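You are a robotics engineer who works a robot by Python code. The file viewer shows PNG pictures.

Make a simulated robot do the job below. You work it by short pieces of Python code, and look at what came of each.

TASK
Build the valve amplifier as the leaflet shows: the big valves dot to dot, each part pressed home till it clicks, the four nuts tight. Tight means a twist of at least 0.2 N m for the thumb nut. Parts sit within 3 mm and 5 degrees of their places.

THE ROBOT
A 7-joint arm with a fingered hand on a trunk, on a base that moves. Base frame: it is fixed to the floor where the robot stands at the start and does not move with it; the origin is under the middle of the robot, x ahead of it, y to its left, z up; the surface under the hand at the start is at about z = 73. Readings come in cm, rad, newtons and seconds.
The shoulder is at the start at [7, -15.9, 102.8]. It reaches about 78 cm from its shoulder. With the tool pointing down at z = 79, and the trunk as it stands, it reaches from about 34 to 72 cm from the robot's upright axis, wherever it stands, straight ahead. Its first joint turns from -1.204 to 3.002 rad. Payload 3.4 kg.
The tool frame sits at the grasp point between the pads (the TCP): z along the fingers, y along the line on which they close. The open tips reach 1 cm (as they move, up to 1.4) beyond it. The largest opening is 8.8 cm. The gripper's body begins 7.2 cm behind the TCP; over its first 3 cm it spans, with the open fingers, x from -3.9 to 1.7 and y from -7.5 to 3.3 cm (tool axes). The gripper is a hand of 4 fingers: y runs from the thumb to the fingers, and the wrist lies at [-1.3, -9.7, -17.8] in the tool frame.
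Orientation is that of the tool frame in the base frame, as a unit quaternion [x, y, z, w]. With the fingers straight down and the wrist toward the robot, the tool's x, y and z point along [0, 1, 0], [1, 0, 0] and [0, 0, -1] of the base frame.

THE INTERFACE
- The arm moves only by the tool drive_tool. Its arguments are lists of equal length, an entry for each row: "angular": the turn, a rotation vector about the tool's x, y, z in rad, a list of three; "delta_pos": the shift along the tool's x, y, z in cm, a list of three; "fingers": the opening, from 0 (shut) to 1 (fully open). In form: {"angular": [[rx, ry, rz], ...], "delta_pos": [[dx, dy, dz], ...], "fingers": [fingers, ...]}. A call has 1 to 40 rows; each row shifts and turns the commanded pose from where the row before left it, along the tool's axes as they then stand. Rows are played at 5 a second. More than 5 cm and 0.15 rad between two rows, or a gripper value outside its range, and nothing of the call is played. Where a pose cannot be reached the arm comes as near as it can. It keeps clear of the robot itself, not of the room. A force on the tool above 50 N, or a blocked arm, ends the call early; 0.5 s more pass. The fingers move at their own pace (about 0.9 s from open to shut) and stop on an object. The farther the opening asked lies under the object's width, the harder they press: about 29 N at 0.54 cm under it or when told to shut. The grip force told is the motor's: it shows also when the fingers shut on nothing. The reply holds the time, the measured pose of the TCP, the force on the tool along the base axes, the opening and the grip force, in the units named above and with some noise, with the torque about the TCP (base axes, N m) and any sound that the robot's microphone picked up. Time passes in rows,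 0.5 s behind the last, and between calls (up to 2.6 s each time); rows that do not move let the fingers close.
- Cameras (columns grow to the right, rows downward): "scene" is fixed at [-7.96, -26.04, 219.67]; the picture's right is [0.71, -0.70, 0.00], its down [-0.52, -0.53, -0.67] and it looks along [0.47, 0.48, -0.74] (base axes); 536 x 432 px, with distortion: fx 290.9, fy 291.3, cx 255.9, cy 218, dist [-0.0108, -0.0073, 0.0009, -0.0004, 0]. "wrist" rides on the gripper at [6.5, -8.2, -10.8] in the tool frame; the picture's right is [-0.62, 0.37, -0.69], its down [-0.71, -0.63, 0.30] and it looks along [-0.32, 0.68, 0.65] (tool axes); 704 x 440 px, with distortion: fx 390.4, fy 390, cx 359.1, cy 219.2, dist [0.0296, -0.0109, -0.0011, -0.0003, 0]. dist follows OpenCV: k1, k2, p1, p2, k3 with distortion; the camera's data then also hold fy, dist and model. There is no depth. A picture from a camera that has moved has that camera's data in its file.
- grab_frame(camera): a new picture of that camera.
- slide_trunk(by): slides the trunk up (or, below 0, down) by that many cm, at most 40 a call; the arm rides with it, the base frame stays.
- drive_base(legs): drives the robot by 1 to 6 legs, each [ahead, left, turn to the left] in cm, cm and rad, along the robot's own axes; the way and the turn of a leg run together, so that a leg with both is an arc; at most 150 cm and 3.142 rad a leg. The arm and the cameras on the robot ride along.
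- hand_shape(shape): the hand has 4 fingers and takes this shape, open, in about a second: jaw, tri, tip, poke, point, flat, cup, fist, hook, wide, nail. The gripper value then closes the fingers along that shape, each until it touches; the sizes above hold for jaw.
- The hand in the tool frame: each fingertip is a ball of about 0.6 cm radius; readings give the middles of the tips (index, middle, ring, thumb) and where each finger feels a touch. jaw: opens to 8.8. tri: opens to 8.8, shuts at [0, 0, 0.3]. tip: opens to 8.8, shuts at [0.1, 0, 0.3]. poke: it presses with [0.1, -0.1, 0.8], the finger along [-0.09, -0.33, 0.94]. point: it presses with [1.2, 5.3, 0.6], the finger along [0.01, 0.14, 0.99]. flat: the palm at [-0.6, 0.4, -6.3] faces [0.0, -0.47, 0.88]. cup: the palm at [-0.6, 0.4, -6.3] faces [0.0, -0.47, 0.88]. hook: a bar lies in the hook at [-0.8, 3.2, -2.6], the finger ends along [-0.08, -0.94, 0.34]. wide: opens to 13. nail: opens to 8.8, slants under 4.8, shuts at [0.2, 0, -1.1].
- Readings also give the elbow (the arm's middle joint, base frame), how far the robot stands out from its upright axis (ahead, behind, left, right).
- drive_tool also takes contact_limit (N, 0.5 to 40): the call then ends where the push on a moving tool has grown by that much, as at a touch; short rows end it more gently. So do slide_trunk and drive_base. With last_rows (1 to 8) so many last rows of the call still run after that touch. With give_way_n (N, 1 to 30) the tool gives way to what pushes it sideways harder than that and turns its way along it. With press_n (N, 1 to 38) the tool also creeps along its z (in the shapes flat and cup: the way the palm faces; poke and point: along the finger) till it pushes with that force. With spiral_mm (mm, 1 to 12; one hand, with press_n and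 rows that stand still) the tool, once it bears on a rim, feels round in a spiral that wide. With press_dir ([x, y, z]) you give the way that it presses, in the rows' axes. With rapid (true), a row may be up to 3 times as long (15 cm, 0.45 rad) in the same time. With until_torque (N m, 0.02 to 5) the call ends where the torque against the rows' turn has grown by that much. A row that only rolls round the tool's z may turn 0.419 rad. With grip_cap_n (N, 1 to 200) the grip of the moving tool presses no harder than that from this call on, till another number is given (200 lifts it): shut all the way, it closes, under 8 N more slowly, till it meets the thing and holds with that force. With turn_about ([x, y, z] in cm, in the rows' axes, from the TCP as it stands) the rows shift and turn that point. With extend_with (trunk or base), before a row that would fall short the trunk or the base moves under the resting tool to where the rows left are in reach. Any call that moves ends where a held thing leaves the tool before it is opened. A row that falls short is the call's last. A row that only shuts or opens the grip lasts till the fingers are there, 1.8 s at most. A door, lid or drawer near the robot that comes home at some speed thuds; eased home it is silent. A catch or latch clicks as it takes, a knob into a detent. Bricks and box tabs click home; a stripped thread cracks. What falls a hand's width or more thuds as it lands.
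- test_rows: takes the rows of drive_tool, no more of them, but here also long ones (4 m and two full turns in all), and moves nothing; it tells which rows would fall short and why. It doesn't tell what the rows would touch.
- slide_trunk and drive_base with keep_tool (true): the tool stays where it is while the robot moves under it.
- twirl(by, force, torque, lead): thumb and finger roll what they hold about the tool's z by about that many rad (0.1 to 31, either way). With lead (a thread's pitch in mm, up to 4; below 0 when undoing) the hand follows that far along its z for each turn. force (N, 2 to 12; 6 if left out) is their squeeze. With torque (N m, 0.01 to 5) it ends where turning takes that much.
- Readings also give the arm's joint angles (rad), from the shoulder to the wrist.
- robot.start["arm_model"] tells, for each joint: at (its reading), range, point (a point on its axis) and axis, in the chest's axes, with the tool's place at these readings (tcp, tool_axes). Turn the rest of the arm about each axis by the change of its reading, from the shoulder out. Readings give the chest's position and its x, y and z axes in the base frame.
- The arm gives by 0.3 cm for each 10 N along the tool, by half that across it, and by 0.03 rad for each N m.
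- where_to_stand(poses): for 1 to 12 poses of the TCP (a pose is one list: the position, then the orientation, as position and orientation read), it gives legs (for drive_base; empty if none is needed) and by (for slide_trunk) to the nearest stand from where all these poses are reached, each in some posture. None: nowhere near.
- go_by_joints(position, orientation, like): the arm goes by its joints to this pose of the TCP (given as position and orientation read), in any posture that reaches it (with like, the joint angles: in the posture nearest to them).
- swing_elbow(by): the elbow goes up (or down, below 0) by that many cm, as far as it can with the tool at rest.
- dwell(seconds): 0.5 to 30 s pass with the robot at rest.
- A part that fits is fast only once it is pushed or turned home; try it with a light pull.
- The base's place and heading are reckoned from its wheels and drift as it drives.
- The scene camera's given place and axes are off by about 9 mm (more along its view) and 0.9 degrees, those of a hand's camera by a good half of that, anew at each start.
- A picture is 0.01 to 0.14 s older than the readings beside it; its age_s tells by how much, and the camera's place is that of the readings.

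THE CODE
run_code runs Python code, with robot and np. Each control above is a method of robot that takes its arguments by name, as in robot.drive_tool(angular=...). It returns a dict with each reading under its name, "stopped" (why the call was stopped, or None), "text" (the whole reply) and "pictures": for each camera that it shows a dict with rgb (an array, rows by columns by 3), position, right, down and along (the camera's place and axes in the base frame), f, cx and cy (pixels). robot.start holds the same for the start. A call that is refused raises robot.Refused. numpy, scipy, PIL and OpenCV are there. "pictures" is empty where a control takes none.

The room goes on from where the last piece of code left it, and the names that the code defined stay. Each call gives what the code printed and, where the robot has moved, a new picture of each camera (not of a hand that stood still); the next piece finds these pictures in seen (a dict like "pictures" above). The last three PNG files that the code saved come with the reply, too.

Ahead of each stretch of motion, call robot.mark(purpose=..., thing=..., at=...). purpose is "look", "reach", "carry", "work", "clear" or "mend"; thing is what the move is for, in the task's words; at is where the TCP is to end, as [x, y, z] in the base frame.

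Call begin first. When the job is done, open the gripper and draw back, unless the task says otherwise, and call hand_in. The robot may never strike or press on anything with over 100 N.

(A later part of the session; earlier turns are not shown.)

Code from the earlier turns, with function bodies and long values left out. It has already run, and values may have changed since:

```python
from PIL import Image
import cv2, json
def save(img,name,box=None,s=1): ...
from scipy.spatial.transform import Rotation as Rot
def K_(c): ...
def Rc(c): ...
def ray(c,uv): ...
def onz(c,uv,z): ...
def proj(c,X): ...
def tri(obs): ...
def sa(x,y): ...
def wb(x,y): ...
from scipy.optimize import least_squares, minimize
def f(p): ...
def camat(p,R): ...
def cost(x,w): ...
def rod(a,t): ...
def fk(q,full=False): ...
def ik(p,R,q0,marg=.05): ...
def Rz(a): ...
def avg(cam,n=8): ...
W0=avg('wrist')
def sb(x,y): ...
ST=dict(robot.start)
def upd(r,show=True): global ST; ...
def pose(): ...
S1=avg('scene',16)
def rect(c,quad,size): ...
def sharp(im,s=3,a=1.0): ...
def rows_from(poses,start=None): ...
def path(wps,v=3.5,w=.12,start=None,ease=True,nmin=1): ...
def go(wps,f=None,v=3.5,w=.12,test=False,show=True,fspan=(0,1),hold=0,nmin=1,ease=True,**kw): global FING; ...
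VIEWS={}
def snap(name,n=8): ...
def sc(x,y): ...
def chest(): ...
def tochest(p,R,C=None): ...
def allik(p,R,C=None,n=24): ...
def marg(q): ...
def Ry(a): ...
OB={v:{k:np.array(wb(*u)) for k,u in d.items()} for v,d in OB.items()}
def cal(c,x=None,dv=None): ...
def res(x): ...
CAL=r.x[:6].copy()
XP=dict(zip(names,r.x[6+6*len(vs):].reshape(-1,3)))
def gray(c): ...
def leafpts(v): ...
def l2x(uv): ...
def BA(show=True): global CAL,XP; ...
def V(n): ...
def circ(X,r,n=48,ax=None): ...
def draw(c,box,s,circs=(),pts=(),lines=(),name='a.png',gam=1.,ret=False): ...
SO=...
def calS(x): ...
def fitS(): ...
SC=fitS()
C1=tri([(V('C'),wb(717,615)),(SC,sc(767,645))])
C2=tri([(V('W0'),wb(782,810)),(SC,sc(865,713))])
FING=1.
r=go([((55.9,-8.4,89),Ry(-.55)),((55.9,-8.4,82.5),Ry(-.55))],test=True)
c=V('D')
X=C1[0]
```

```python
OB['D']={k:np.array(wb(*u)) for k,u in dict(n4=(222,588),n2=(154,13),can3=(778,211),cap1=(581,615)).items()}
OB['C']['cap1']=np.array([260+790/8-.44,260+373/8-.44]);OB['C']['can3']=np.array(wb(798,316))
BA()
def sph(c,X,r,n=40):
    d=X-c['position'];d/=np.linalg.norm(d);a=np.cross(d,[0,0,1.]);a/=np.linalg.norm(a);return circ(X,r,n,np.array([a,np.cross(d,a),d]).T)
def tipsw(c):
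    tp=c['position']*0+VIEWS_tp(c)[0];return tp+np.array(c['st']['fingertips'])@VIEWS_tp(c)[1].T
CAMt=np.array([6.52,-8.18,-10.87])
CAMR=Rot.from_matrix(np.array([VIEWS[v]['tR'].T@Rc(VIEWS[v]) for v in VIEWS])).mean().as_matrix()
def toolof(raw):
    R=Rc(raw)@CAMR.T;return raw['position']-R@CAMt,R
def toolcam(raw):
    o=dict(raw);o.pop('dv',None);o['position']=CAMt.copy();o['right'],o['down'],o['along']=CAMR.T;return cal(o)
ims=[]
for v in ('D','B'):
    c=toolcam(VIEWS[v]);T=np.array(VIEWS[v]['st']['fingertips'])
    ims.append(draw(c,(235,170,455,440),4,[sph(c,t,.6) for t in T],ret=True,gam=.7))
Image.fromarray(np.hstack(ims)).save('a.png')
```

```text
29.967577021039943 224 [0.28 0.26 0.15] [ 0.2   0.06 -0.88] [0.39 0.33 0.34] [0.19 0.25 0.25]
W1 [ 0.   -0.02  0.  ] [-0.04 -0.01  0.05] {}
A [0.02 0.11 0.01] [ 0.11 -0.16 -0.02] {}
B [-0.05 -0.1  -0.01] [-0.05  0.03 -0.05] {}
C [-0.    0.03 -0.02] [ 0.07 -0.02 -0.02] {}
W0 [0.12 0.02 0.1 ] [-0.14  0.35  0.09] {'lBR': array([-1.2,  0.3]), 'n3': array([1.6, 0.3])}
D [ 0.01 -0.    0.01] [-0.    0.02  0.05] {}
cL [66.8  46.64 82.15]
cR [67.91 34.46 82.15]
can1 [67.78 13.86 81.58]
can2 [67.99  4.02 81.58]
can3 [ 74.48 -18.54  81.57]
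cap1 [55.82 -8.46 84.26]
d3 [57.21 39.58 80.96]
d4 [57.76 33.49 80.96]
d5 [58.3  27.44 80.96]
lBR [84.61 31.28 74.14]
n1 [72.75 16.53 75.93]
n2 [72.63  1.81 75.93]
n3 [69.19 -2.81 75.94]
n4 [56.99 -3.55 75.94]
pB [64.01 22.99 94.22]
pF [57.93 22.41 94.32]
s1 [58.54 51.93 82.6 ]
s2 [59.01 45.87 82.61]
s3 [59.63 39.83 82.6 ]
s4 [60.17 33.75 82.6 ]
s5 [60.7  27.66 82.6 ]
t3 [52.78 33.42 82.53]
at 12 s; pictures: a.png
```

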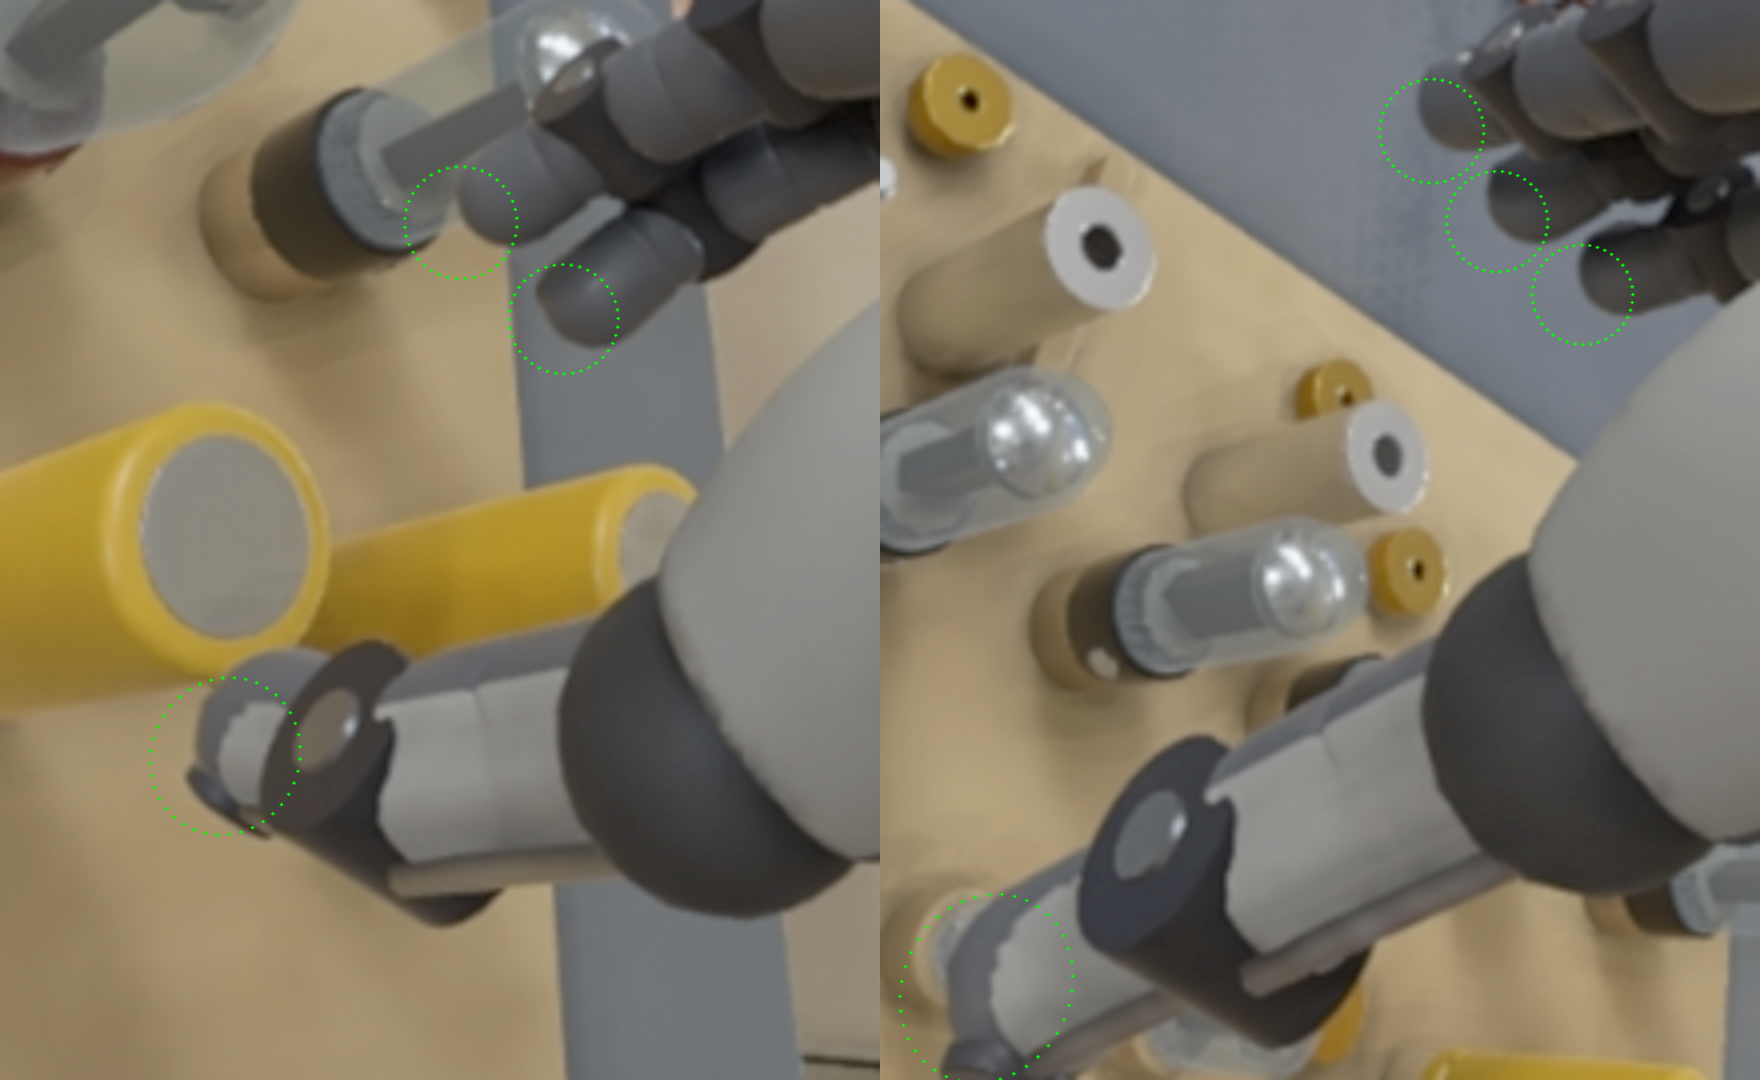

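```python
TIPO=[]
for v,i,u,s in [('D',0,(510,193),1.5),('D',1,(590,292),1.5),('D',3,(268,722),3),('B',0,(590,100),1.5),('B',1,(660,190),1.5),('B',2,(752,263),1.5),('B',3,(152,965),3)]:
    TIPO.append((np.array(VIEWS[v]['st']['fingertips'][i]),np.array([235+u[0]/4-.4,170+u[1]/4-.4]),s))
def tcam(x=None):
    o={k:W0[k] for k in ('f','fy','cx','cy','dist')};o['position']=CAMt.copy();o['right'],o['down'],o['along']=CAMR.T;return cal(o,x)
GROUPS=[['s1','s2','s3','s4','s5'],['cL','cR'],['can1','can2','can3'],['n1','n2','n3','n4'],['d1','d2','d3','d4','d5'],['t1','t2','t3']]
from scipy.sparse import lil_matrix
def BA(show=True):
    global CAL,XP
    names=sorted({k for d in OB.values() for k in d if sum(k in e for e in OB.values())>1});vs=list(OB)
    X0={k:tri([(cal(VIEWS[v]),d[k]) for v,d in OB.items() if k in d])[0] for k in names}
    def res(x):
        out=[x[:3]/.35,x[3:6]/.007];n=6+6*len(vs);X=dict(zip(names,x[n:].reshape(-1,3)))
        for i,v in enumerate(vs):
            dv=x[6+6*i:12+6*i];out.append(dv/(np.array([.8,.8,.15,.003,.003,.01]) if v=='W0' else np.array([.05,.05,.05,.0015,.0015,.0015])))
            c=cal(VIEWS[v],x[:6],dv);ks=[k for k in OB[v] if k in X]
            out.append(((proj(c,[X[k] for k in ks])-[OB[v][k] for k in ks])/.4).ravel())
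        for grp in GROUPS:
            z=np.array([X[k][2] for k in grp if k in X])
            if len(z)>1: out.append((z-z.mean())/.02)
        c=tcam(x[:6]);out.append(((proj(c,[t[0] for t in TIPO])-[t[1] for t in TIPO])/np.array([t[2] for t in TIPO])[:,None]/1.5).ravel())
        return np.concatenate(out)
    r=least_squares(res,np.r_[CAL,np.zeros(6*len(vs)),np.concatenate([X0[k] for k in names])],loss='soft_l1',max_nfev=25)
    cov=np.linalg.inv(r.jac.T@r.jac)
    print(round(r.cost,1),len(r.fun),r.x[:3],r.x[3:6]*57.3,np.sqrt(np.diag(cov))[:3],np.sqrt(np.diag(cov))[3:6]*57.3,'tool-frame shift',CAMR@r.x[:3],'tips',r.fun[-2*len(TIPO):])
    CAL=r.x[:6].copy();XP=dict(zip(names,r.x[6+6*len(vs):].reshape(-1,3)))
    for i,v in enumerate(vs):
        VIEWS[v]['dv']=r.x[6+6*i:12+6*i];c=cal(VIEWS[v])
        e={k:np.round(proj(c,XP[k])-OB[v][k],1) for k in OB[v] if k in XP and np.linalg.norm(proj(c,XP[k])-OB[v][k])>.8}
        print(v,r.x[6+6*i:9+6*i],r.x[9+6*i:12+6*i]*57.3,e)
    if show: print({k:XP[k].round(2).tolist() for k in names if k[0]!='L'})
BA()
X=XP['cap1'];print(X,toolof(VIEWS['D'])[0],ST['position'])
```

```text
40.6 239 [-0.12  0.59  0.15] [ 0.4   0.36 -0.55] [0.09 0.07 0.21] [0.17 0.25 0.22] tool-frame shift [-0.39 -0.31  0.36] tips [-2.23  0.52  0.24  0.25  0.09  0.04 -1.39  0.88 -1.97  0.98 -2.72  0.96  0.37 -0.82]
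W1 [ 0.01 -0.04  0.04] [-0.11 -0.09  0.07] {'s1': array([-0.4,  0.7])}
A [0.07 0.14 0.02] [ 0.06 -0.22 -0.  ] {}
B [-0.02 -0.09  0.01] [-0.03  0.01 -0.04] {}
C [ 0.    0.02 -0.02] [ 0.08 -0.02 -0.02] {'cap1': array([-0.1,  1. ])}
W0 [0.1  0.15 0.01] [-0.23  0.36  0.11] {'lBR': array([-1.1,  0.3]), 'n3': array([1.7, 0.4])}
D [0.02 0.   0.03] [-0.01 -0.01  0.04] {}
{'cL': [66.74, 46.65, 82.03], 'cR': [67.79, 34.49, 82.04], 'can1': [67.62, 13.94, 81.43], 'can2': [67.81, 4.13, 81.43], 'can3': [74.3, -18.48, 81.43], 'cap1': [55.59, -8.21, 84.09], 'd3': [57.14, 39.62, 80.77], 'd4': [57.67, 33.55, 80.77], 'd5': [58.2, 27.52, 80.78], 'lBR': [84.57, 31.28, 74.13], 'n1': [72.67, 16.59, 75.8], 'n2': [72.49, 1.89, 75.79], 'n3': [69.05, -2.71, 75.8], 'n4': [56.84, -3.38, 75.8], 'pB': [63.78, 23.06, 94.04], 'pF': [57.7, 22.49, 94.1], 's1': [58.51, 51.94, 82.43], 's2': [58.96, 45.9, 82.43], 's3': [59.54, 39.87, 82.43], 's4': [60.06, 33.8, 82.43], 's5': [60.58, 27.73, 82.43], 't3': [52.7, 33.5, 82.3]}
[55.59 -8.21 84.09] [56.04 -8.34 87.43] [56.05, -8.44, 87.48]
at 12 s; pictures: none, as the robot has not moved
```

```python
def grip(f=0.,cap=None,n=1,**kw):
    global FING
    if cap is not None: kw['grip_cap_n']=cap
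    r=robot.drive_tool(angular=[[0,0,0]]*n,delta_pos=[[0,0,0]]*n,fingers=[f]*n,**kw);FING=f
    upd(r);print('   tips',r['fingertips']);return r
go([((55.65,-8.28,85.3),Ry(-.55)),((55.65,-8.28,81.8),Ry(-.55))],v=2)
grip(0,25);c=snap('g1')
c=V('g1');tp,tR=toolof(VIEWS['g1']);print(tp)
draw(c,(150,120,480,400),4,[circ(XP['cap1'],1.1),circ([*XP['cap1'][:2],76.2],1.5)],pts=[XP['n4']])
```

```text
clock=13.6 position=[55.32, -8.22, 81.8] contact_force=[0.6, 0.1, -0.4] wrist_torque=[0.0, 0.01, 0.01] width=5.31 grasp_force=0.1 | stopped: None
   > joints allow a turn about the tool's z of: [5.585, -0.349]
clock=15.7 position=[55.33, -8.24, 81.76] contact_force=[-0.5, -0.5, -0.2] wrist_torque=[-0.01, 0.01, -0.04] width=2.03 grasp_force=25.0 | stopped: None
   > mean force: [0.14, -0.46, 0.05]
   > touch: [[0.55, 1.31, 0.26], [-0.53, 1.43, 0.35], -, [-0.05, -1.58, 0.16]]
   > joints allow a turn about the tool's z of: [5.585, -0.349]
   tips [[0.74, 1.62, 0.4], [-0.72, 1.72, 0.24], [-2.12, -0.69, -5.1], [0.17, -1.8, 0.18]]
[55.48 -8.18 81.9 ]
at 16 s; pictures: scene, wrist, a.png
```

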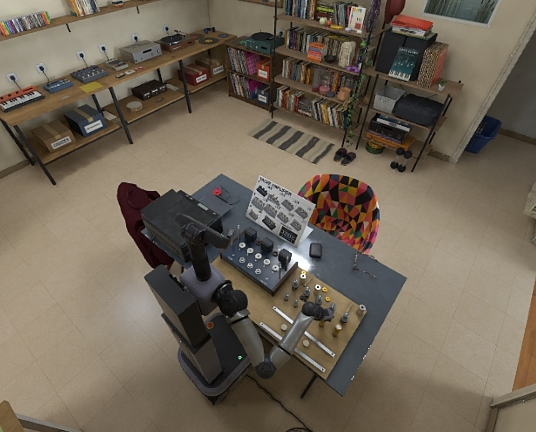

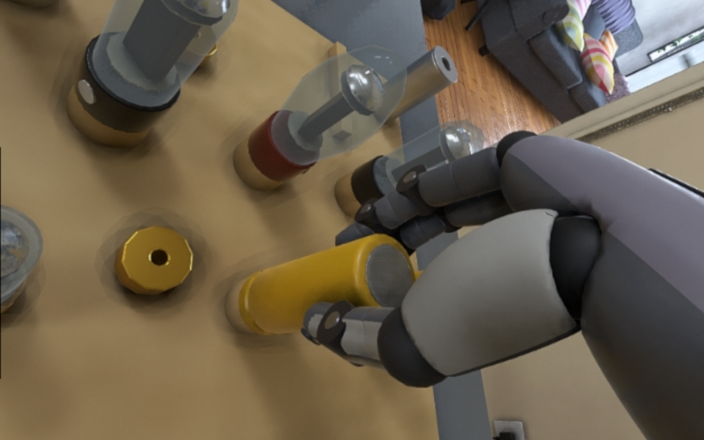

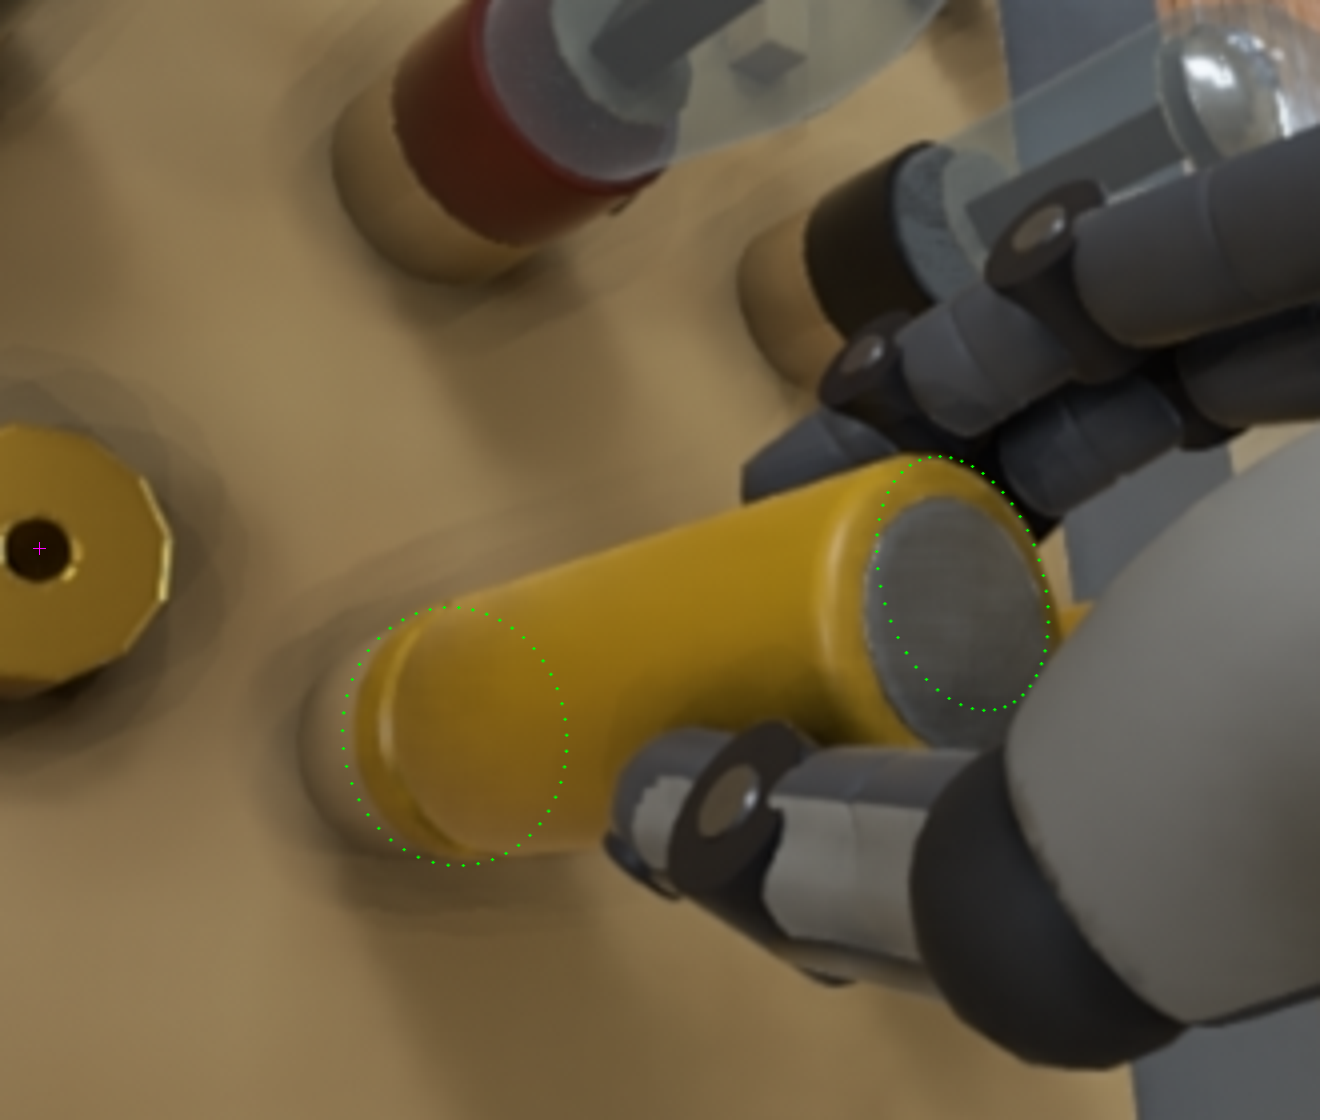

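```python
CMD=[np.array([55.5,-8.24,81.82]),Ry(-.55)]
_pose=pose
def meas(): return _pose()
def pose(): return CMD[0].copy(),CMD[1].copy()
def resync():
    CMD[0],CMD[1]=meas()
def go(wps,f=None,v=3.5,w=.12,test=False,show=True,fspan=(0,1),hold=0,nmin=1,ease=True,**kw):
    global FING
    out=path(wps,v,w,ease=ease,nmin=nmin);out+= [out[-1]]*hold
    A,D=rows_from(out);n=len(A)
    f1=FING if f is None else f
    t=np.clip(((np.arange(n)+1)/n-fspan[0])/max(1e-6,fspan[1]-fspan[0]),0,1)
    F=(FING+(f1-FING)*t).tolist()
    if test:
        r=robot.test_rows(angular=A,delta_pos=D,fingers=F);print(n,'rows:',r['text'].split('\n')[0]);return 'every row is in reach' in r['text']
    assert n<=40,n
    r=robot.drive_tool(angular=A,delta_pos=D,fingers=F,**kw);FING=f1
    upd(r,show);CMD[0],CMD[1]=out[-1][0].copy(),out[-1][1].copy()
    mp,mR=meas();e=mp-CMD[0];er=Rot.from_matrix(mR@CMD[1].T).as_rotvec()
    if show: print('   err',e,er*57.3,'q',r['joint angles'])
    if r['stopped'] or np.linalg.norm(e)>.45 or np.linalg.norm(er)>.03 or 'press_n' in kw or 'give_way_n' in kw: resync();print('   (resynced)')
    return r
def snap(name,n=8):
    c=avg('wrist',n);c['tp'],c['tR']=meas();c['cmd']=pose();c['st']={k:v for k,v in ST.items() if k!='pictures'};VIEWS[name]=c;return c
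p=pose()[0]
wp=[(p+[0,0,3],None),(p+[.5,.5,12],Ry(-.52)),((60,8,103),Ry(-.3)),((63,26,104),Ry(-.05)),((66,42,99),Ry(.1)),((66.7,46.6,93),Ry(.1))]
if go(wp,test=True):
    robot.mark(purpose='carry',thing='capacitor',at=[66.7,46.6,88])
    go([(p+[0,0,3],None)],v=1.2);snap('g1b')
    go(wp[1:],v=3.5);snap('h1');save(VIEWS['h1']['rgb'],'a.png',(120,150,480,420),4)
```

```text
23 rows: every row is in reach
clock=17.0 position=[55.46, -8.14, 84.92] contact_force=[0.6, 0.1, -0.5] wrist_torque=[0.02, 0.01, 0.01] width=2.03 grasp_force=25.2 | stopped: None
   > touch: [[0.49, 1.32, 0.28], [-0.53, 1.42, 0.39], -, [0.04, -1.52, 0.2]]
   > joints allow a turn about the tool's z of: [5.585, -0.349]
   err [-0.04  0.1   0.1 ] [0.   0.   0.43] q [2.398, 2.058, 0.998, 2.119, 0.958, 1.396, -2.491]
clock=22.5 position=[66.55, 46.93, 93.16] contact_force=[0.7, 0.1, -0.5] wrist_torque=[-0.02, -0.02, -0.01] width=1.87 grasp_force=24.8 | stopped: None
   > touch: [[0.68, 1.13, 0.32], [-0.46, 1.41, 0.39], -, [0.11, -1.48, 0.24]]
   > joints allow a turn about the tool's z of: [1.571, -0.873]
   err [-0.15  0.33  0.16] [-0.08  0.08  0.27] q [2.162, 0.225, 1.216, 1.752, 1.449, 1.166, -1.66]
at 23 s; pictures: scene, wrist, a.png
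```

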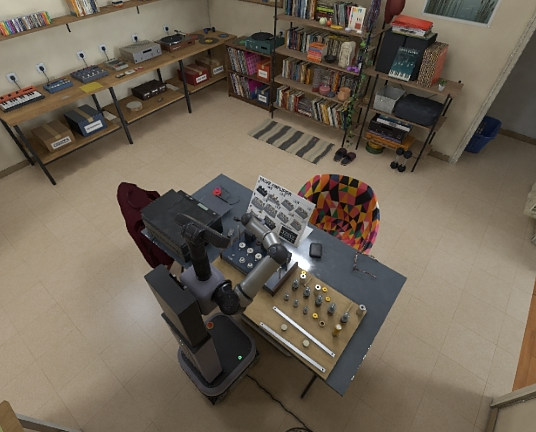

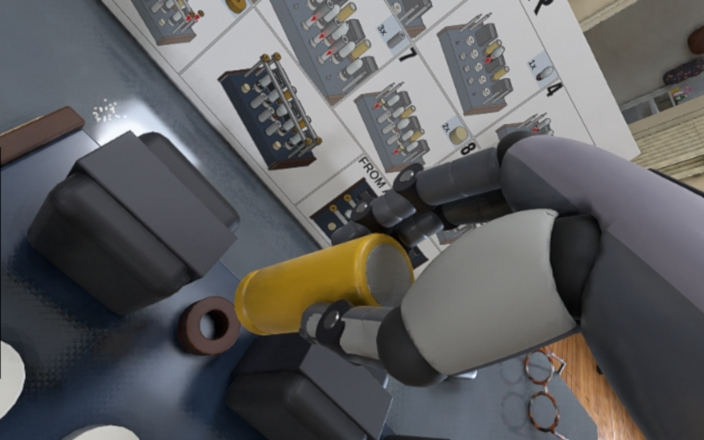

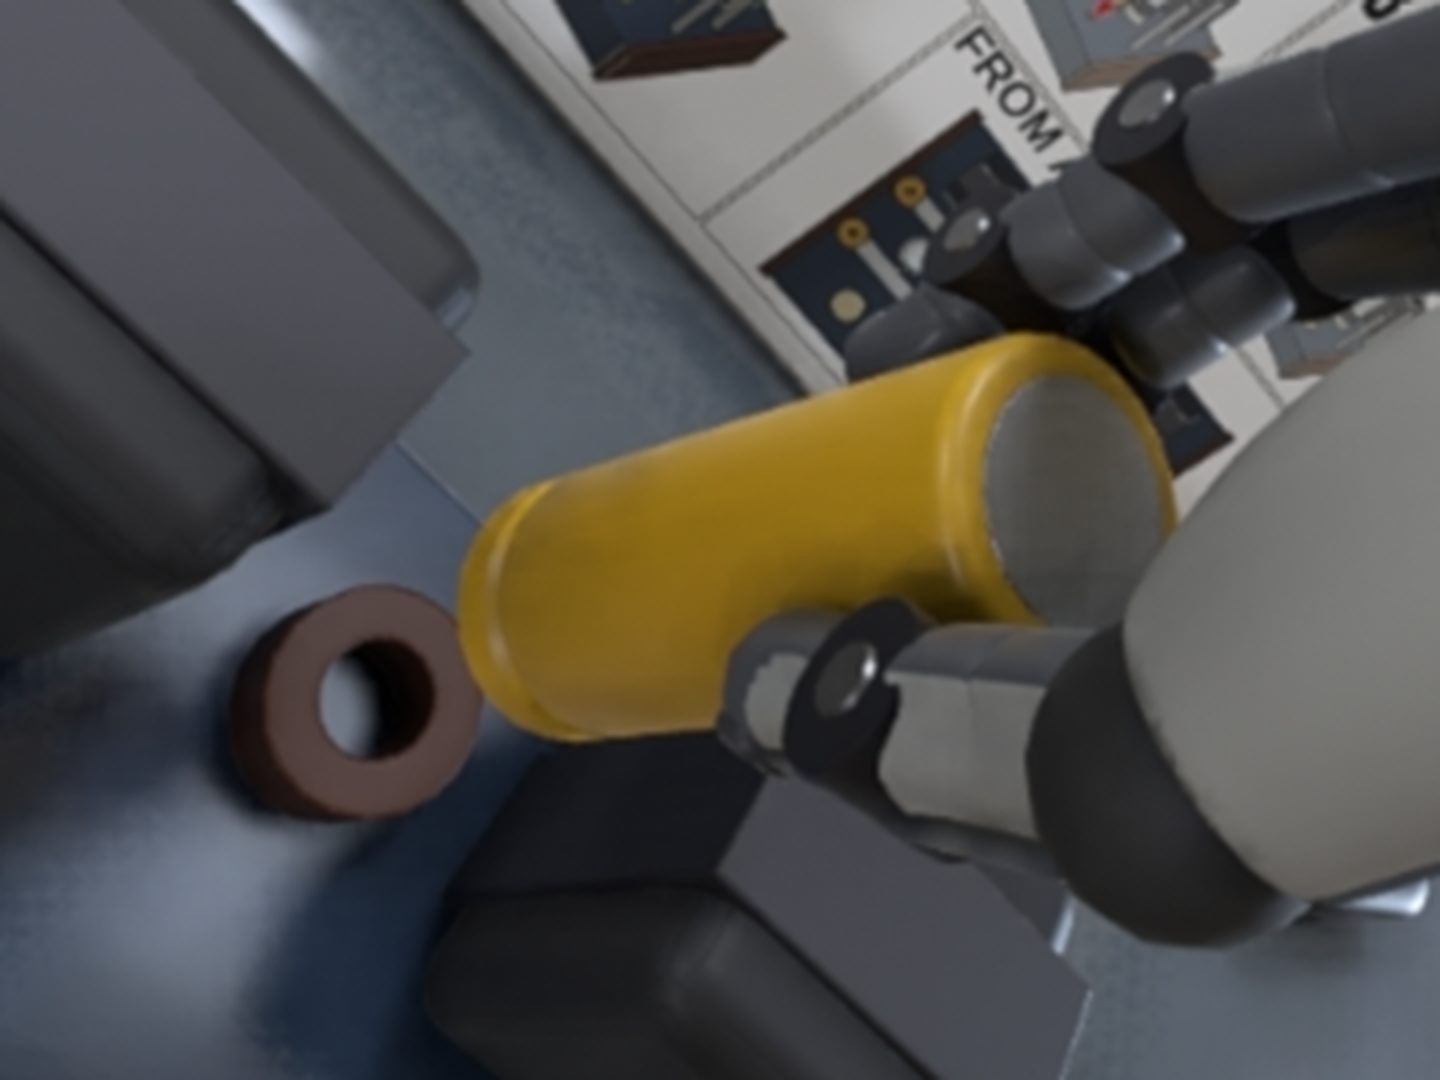

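```python
from scipy.ndimage import map_coordinates, gaussian_filter
def frame(t):
    z=np.array([t[0],t[1],1.]);z/=np.linalg.norm(z);x=np.cross([0,1.,0],z);x/=np.linalg.norm(x);return np.array([x,np.cross(z,x),z]).T
def elems(c,X,t,els):
    # returns 3D points, 3D tangents
    F=frame(t);o=F.T@(c['position']-X);a0=np.arctan2(o[1],o[0]);d=np.hypot(o[0],o[1]);P_=[];T_=[]
    for e in els:
        if e[0]=='c':
            _,h,r,mode=e[:4];lim={'full':(-np.pi,np.pi),'near':(-1.25,1.25),'far':(np.pi-1.4,np.pi+1.4)}.get(mode,mode) if isinstance(mode,str) else mode
            n=e[4] if len(e)>4 else (40 if mode=='full' else 20)
            a=a0+np.linspace(*lim,n,endpoint=(mode!='full'))
            P_.append(np.c_[r*np.cos(a),r*np.sin(a),h+0*a]);T_.append(np.c_[-np.sin(a),np.cos(a),0*a])
        elif e[0]=='s':
            _,h0,r0,h1,r1=e[:5];n=e[5] if len(e)>5 else 14
            h=np.linspace(h0,h1,n);r=np.linspace(r0,r1,n);k=(r1-r0)/(h1-h0)
            for sg in (e[6] if len(e)>6 else (1,-1)):
                a=a0+sg*np.arccos(np.clip((r+k*(o[2]-h))/d,-1,1))
                P_.append(np.c_[r*np.cos(a),r*np.sin(a),h]);T_.append(np.c_[k*np.cos(a),k*np.sin(a),1+0*a])
    return X+np.concatenate(P_)@F.T,np.concatenate(T_)@F.T
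def findedges(c,P_,T_,k,mask=None,thr=4):
    u=proj(c,P_);tt=proj(c,P_+T_*.02)-u;tt/=np.linalg.norm(tt,axis=1)[:,None]+1e-9;n=np.c_[-tt[:,1],tt[:,0]]
    s=np.arange(-k-1,k+1.01,.25)
    im=c.setdefault('_f',gaussian_filter((c['rgb']/255.)**.8*255,(.5,.5,0)))
    pr=0
    for w in (-1,0,1):
        q=u[:,None]+s[None,:,None]*n[:,None]+w*tt[:,None]
        pr=pr+np.stack([map_coordinates(im[...,j],[q[...,1],q[...,0]],order=1,mode='nearest') for j in range(3)],-1)/3
    g=np.linalg.norm(pr[:,8:]-pr[:,:-8],axis=-1)/2;ss=s[4:-4]
    i=np.argmax(g*(1-.35*(ss/k)**2),1);ok=(i>0)&(i<len(ss)-1)&(g[np.arange(len(i)),i]>thr)
    off=np.zeros(len(i))
    for j in np.where(ok)[0]:
        a,b=max(0,i[j]-4),min(len(ss),i[j]+5);w=np.clip(g[j,a:b]-.7*g[j,i[j]],0,None);off[j]=(w*ss[a:b]).sum()/w.sum()
    e=u+off[:,None]*n
    ok&=(e[:,0]>3)&(e[:,0]<700)&(e[:,1]>2)&(e[:,1]<437)
    if mask is not None:
        for mk in mask: ok&=np.array([cv2.pointPolygonTest(np.array(mk,np.float32),(float(a),float(b)),False)<0 for a,b in u])
    return e,n,ok
def efit(cams,model,p0,sig,ks=(5,3,2,1.5),masks=None,extra=None,thr=4,show=True):
    # model(p,i,c)->(P,T); p0 prior mean, sig prior sigma
    p0=np.array(p0,float);sig=np.array(sig,float);p=p0.copy();masks=masks or [None]*len(cams)
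    for k in ks:
        E=[findedges(c,*model(p,i,c),k,masks[i],thr) for i,c in enumerate(cams)]
        def res(p):
            out=[(p-p0)/sig]
            if extra: out.append(extra(p))
            for i,c in enumerate(cams):
                e,n,ok=E[i];out.append((((proj(c,model(p,i,c)[0])-e)*n).sum(1)[ok])/.5)
            return np.concatenate(out)
        r=least_squares(res,p,loss='cauchy' if k<4 else 'soft_l1',f_scale=1.5,x_scale=sig);p=r.x
    sd=np.sqrt(np.diag(np.linalg.inv(r.jac.T@r.jac)))
    if show: print('fit',np.round(p,3).tolist(),'sd',np.round(sd,3).tolist(),'n',[int(e[2].sum()) for e in E],'med px',round(np.median(np.abs(r.fun[len(p):]))*.5,2))
    return p
def showfit(cams,model,p,name='a.png',pad=20,H=520,gam=.8,extra=None):
    ims=[]
    for i,c in enumerate(cams):
        P_=model(p,i,c)[0];u=proj(c,P_);lo=np.floor(u.min(0)-pad);hi=np.ceil(u.max(0)+pad);s=H/(hi[1]-lo[1])
        im=draw(c,(*lo,*hi),s,[P_]+(extra or []),ret=True,gam=gam);ims.append(cv2.resize(im,(im.shape[1],H)))
    Image.fromarray(np.hstack(ims)).save(name)
THUMB=lambda x0,y0:[(x0,y0+10),(x0+10,y0-4),(x0+45,y0-8),(395,y0-4),(410,270),(470,222),(704,222),(704,440),(x0,440)]
capel=lambda r,rd,L:[('c',0,rd,'full'),('s',-L+1.2,r,-.6,r),('c',-L+.15,r,'near')]
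md=lambda p,i,c:elems(c,p[:3],(0,0),capel(*p[3:6]))
cams=[V('C'),V('D')]
pc=efit(cams,md,[*XP['cap1'],1.48,1.1,7.9],[.3,.3,.3,.1,.1,.3],masks=[[[(300,352),(395,300),(420,440),(250,440)]],[THUMB(280,333)]]);showfit(cams,md,pc)
ms=lambda p,i,c:elems(c,p[:3],(0,0),[('c',0,p[3],'full'),('c',0,p[4],'full')])
cams=[V('h1'),V('A'),V('W1')]
ps=efit(cams,ms,[*XP['cL'],.7,1.4],[.3,.3,.3,.1,.1],masks=[[[(232,260),(300,260),(300,340),(232,340)]],None,None]);showfit(cams,ms,ps,'b.png',pad=8)
```

```text
fit [55.784, -8.326, 84.002, 1.466, 1.095, 7.943] sd [0.009, 0.024, 0.033, 0.006, 0.005, 0.025] n [80, 84] med px 0.26
fit [66.724, 46.578, 82.12, 0.807, 1.59] sd [0.013, 0.005, 0.021, 0.005, 0.006] n [37, 80, 79] med px 0.16
at 23 s; pictures: a.png, b.png
```

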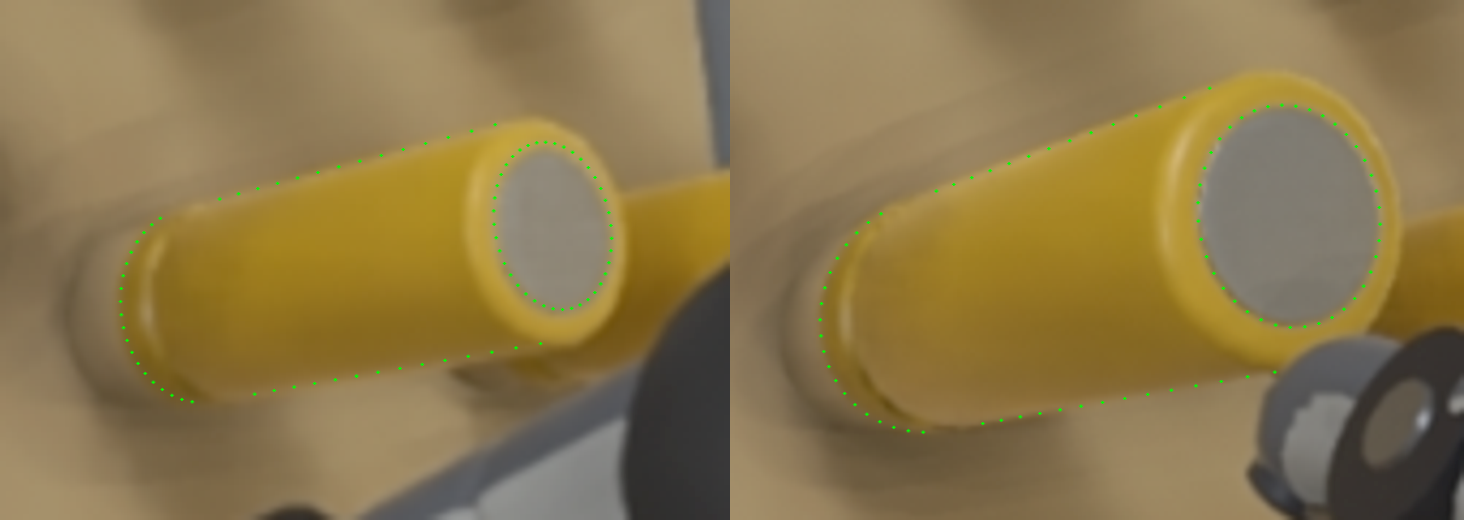

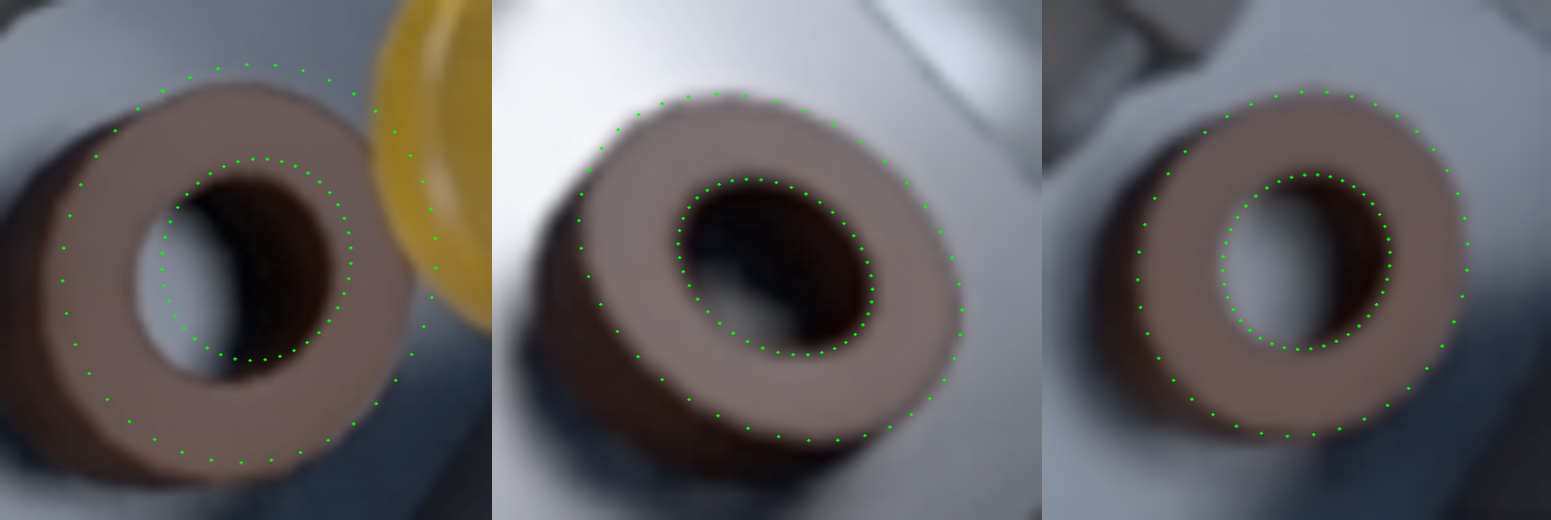

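```python
c=V('h1');tp,tR=toolof(VIEWS['h1']);print('tool',tp,ST['position'],pose()[0])
X=onz(c,(120+376/4-.4,150+698/4-.4),82.05)
ms1=lambda p,i,c:elems(c,p[:3],(0,0),[('c',0,.805,'full'),('c',0,1.59,'full')])
so=efit([c],ms1,X,[.3,.3,.1],ks=(3,2,1.5),masks=[[[(232,260),(300,260),(300,340),(232,340)]]]);showfit([c],ms1,so,'b.png',pad=8)
mh=lambda p,i,c:elems(c,p[:3],p[3:5],capel(1.47,1.095,7.94))
HM=[[(296,312),(310,298),(345,292),(392,302),(410,285),(440,245),(704,222),(704,440),(296,440)]]
top=onz(c,(120+1072/4,150+505/4),tp[2]+2.15)
ph=efit([c],mh,[*top,0,0],[.2,.2,.15,.05,.05],masks=[HM]);showfit([c],mh,ph)
ax=frame(ph[3:5])[:,2]
print('top in tool',tR.T@(ph[:3]-tp),'grip pt',tR.T@(ph[:3]-2.4*ax-tp),'tip',ph[:3]-9*ax,'socket',so)
```

```text
tool [66.5  46.86 93.19] [66.55, 46.93, 93.16] [66.7 46.6 93. ]
fit [66.553, 46.567, 82.023] sd [0.026, 0.016, 0.06] n [71] med px 0.23
fit [66.026, 46.888, 95.56, -0.057, -0.025] sd [0.033, 0.015, 0.03, 0.003, 0.002] n [63] med px 0.21
top in tool [ 0.07 -0.47 -2.37] grip pt [ 0.12 -0.33  0.03] tip [66.53 47.11 86.58] socket [66.55 46.57 82.02]
at 23 s; pictures: b.png, a.png
```

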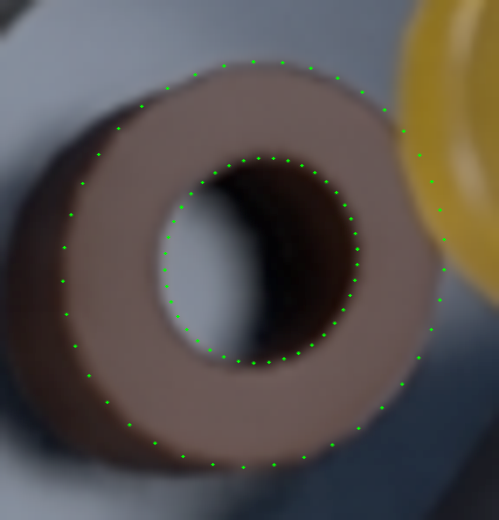

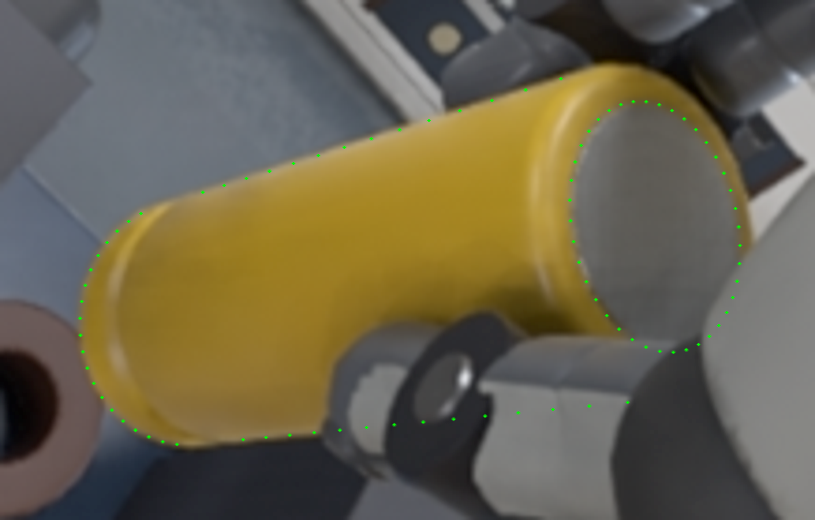

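```python
def aim(view,X,ax,Xt,yaw=0.):
    tp,tR=toolof(VIEWS[view]);cp,cR_=VIEWS[view]['cmd']
    v=np.cross(ax,[0,0,1.]);Rd=Rz(yaw)@Rot.from_rotvec(v/max(np.linalg.norm(v),1e-9)*np.arcsin(np.linalg.norm(v))).as_matrix()
    return cp+(np.array(Xt)+Rd@(tp-X)-tp),Rd@cR_
def carry_pred(v0,v1,X,ax):
    a,A=toolof(VIEWS[v0]);b,B=toolof(VIEWS[v1]);M=B@A.T;return b+M@(X-a),M@ax
pt,Rt=aim('h1',ph[:3],ax,so+[0,0,7.94+1.9]);print(pt)
go([(pt,Rt)],v=1.5,w=.03,nmin=3);snap('h2')
c=V('h2');X,a=carry_pred('h1','h2',ph[:3],ax)
ph2=efit([c],mh,[*X,*(a[:2]/a[2])],[.1,.1,.1,.02,.02],ks=(3,2,1.5),masks=[HM]);ax2=frame(ph2[3:5])[:,2]
capmask=cv2.convexHull(proj(c,np.r_[circ(ph2[:3]-7.8*ax2,1.62),circ(ph2[:3],1.62)]).astype(np.float32))[:,0]
so2=efit([c],ms1,so,[.2,.2,.03],ks=(4,2,1.5),masks=[[capmask]]);showfit([c],mh,ph2,extra=[circ(so2,1.59),circ(so2,.8)],pad=45,H=700)
print('tip',ph2[:3]-9*ax2,'socket',so2)
```

```text
[67.09 46.22 89.28]
clock=23.8 position=[67.05, 46.32, 89.54] contact_force=[0.4, -0.6, -1.4] wrist_torque=[0.01, 0.0, 0.0] width=1.87 grasp_force=25.0 | stopped: None
   > touch: [[0.77, 1.22, 0.2], [-0.49, 1.39, 0.53], -, [0.14, -1.52, 0.19]]
   > joints allow a turn about the tool's z of: [1.571, -0.873]
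   err [-0.04  0.1   0.26] [ 0.04 -0.14  0.11] q [2.1, 0.209, 1.169, 1.73, 1.436, 1.136, -1.674]
fit [66.622, 46.48, 91.788, -0.005, -0.001] sd [0.028, 0.014, 0.028, 0.003, 0.001] n [63] med px 0.17
fit [66.574, 46.756, 82.009] sd [0.017, 0.01, 0.033] n [39] med px 0.48
tip [66.67 46.49 82.79] socket [66.57 46.76 82.01]
at 24 s; pictures: scene, wrist, a.png
```

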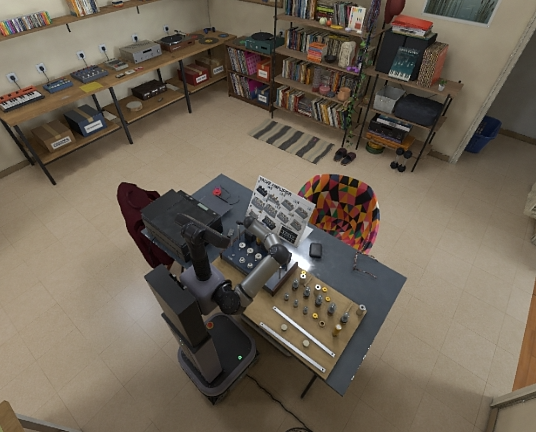

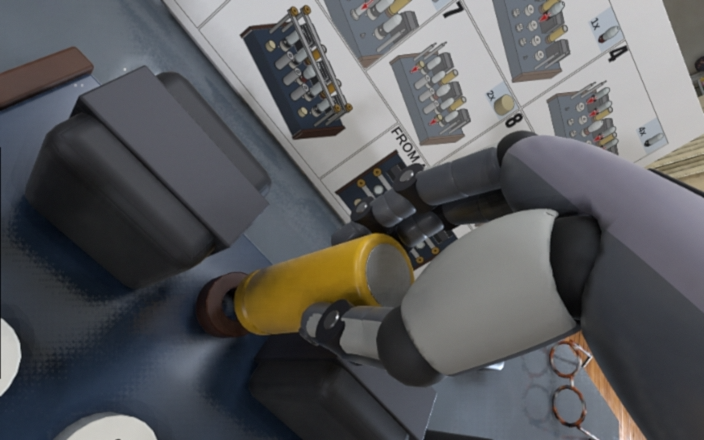

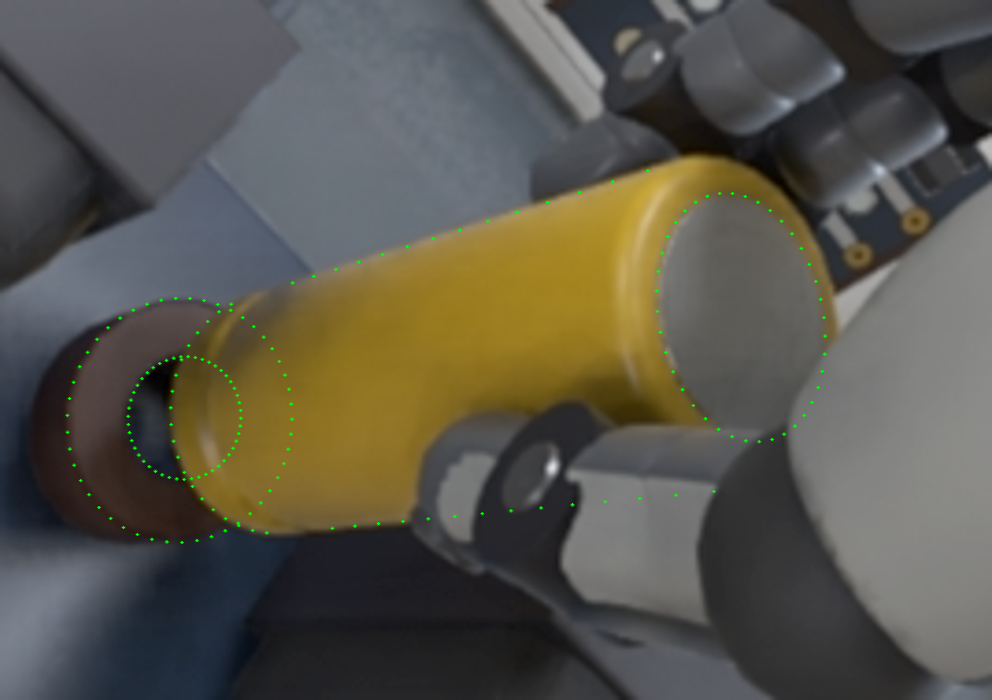

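```python
pt,Rt=aim('h2',ph2[:3],ax2,so2+[0,0,7.94+1.6])
robot.mark(purpose='work',thing='capacitor',at=(pt-[0,0,1.6]).tolist())
go([(pt,Rt),(pt-[0,0,.4],Rt),(pt-[0,0,1.9],Rt)],v=.3,ease=False,contact_limit=4)
print('seated z would be',pt[2]-1.6)
snap('h3');save(VIEWS['h3']['rgb'],'a.png',(170,200,430,380),5)
```

```text
clock=25.9 position=[66.98, 46.48, 88.02] contact_force=[0.0, 0.1, -0.8] wrist_torque=[0.02, 0.01, 0.02] width=1.85 grasp_force=25.2 | stopped: stopped in row 8: the force on the tool changed by as much as was asked; the commanded pose now lies on the row's line, as far along as the tool got
   > touch: [[0.67, 1.26, 0.35], [-0.52, 1.42, 0.46], -, [0.11, -1.53, 0.21]]
   > joints allow a turn about the tool's z of: [1.571, -0.873]
   > stopped in row 8: the force on the tool changed by as much as was asked; the commanded pose now lies on the row's line, as far along as the tool got
   err [-0.05 -0.01  0.88] [-0.3  -0.22  0.12] q [2.079, 0.19, 1.152, 1.723, 1.419, 1.124, -1.656]
   (resynced)
seated z would be 87.43996639536104
at 26 s; pictures: scene, wrist, a.png
```

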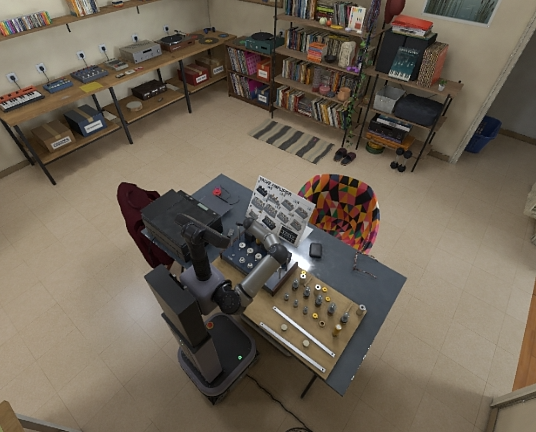

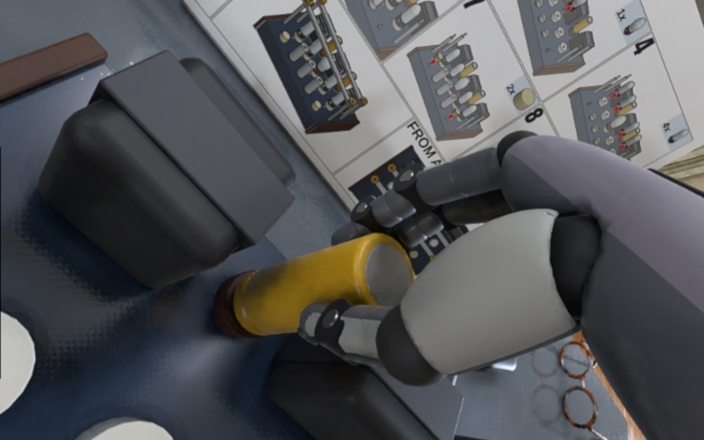

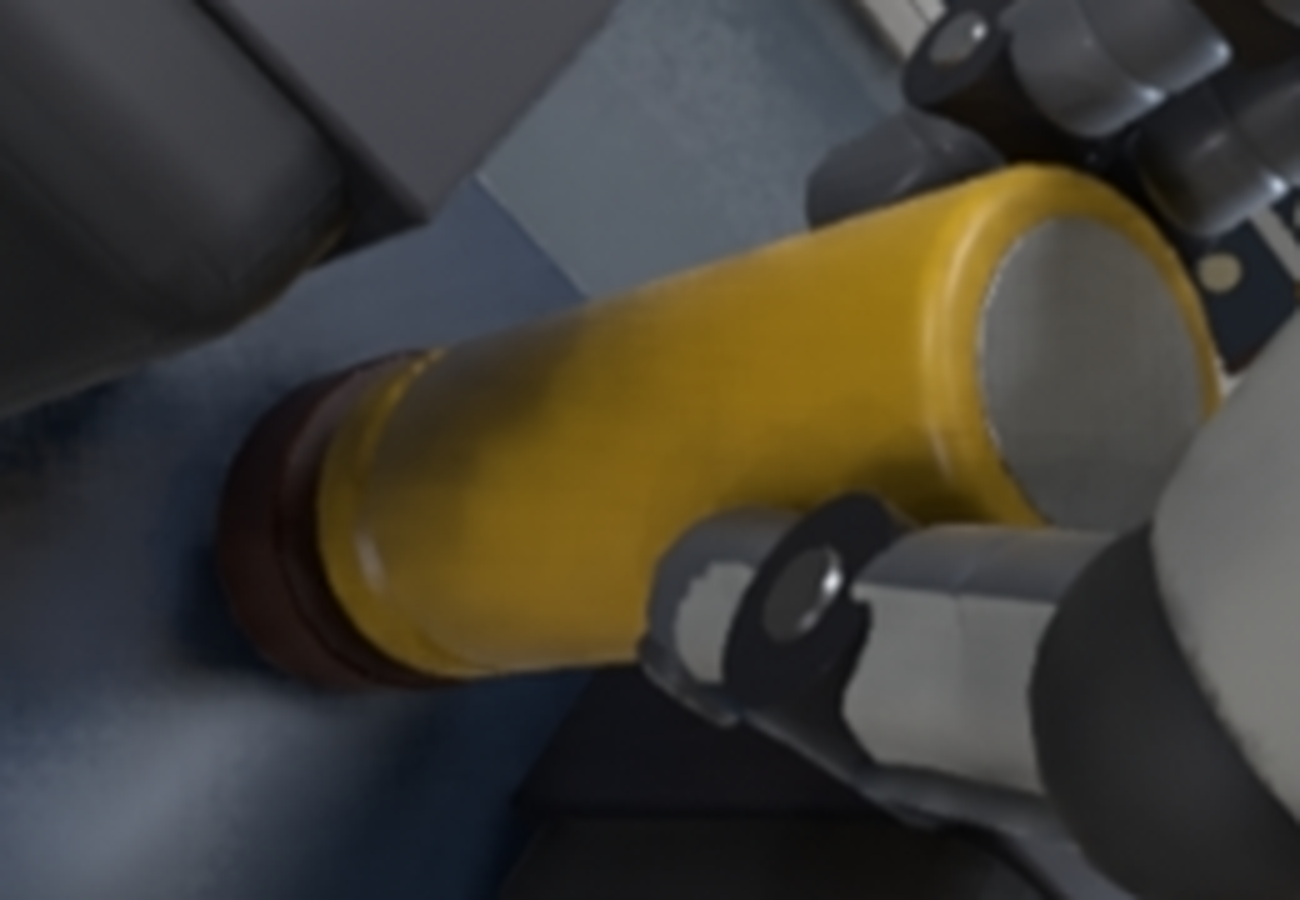

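```python
def press(N,n=6,f=None,**kw):
    d=(pose()[1].T@np.array([0,0,-1.])).tolist()
    r=robot.drive_tool(angular=[[0,0,0]]*n,delta_pos=[[0,0,0]]*n,fingers=[FING]*n,press_n=N,press_dir=d,**kw)
    upd(r);resync();return r
press(18,6)
snap('h4');save(VIEWS['h4']['rgb'],'a.png',(170,200,430,380),5)
```

```text
clock=27.4 position=[67.08, 46.48, 87.47] contact_force=[0.6, -0.2, 10.7] wrist_torque=[0.03, 0.01, -0.01] width=1.89 grasp_force=25.1 | stopped: None
   > mean force: [0.5, 0.11, 8.91]
   > touch: [[0.64, 1.22, 0.3], [-0.41, 1.35, 0.52], -, [0.15, -1.65, 0.19]]
   > joints allow a turn about the tool's z of: [1.571, -0.873]
   > heard: snap
at 27 s; pictures: scene, wrist, a.png
```

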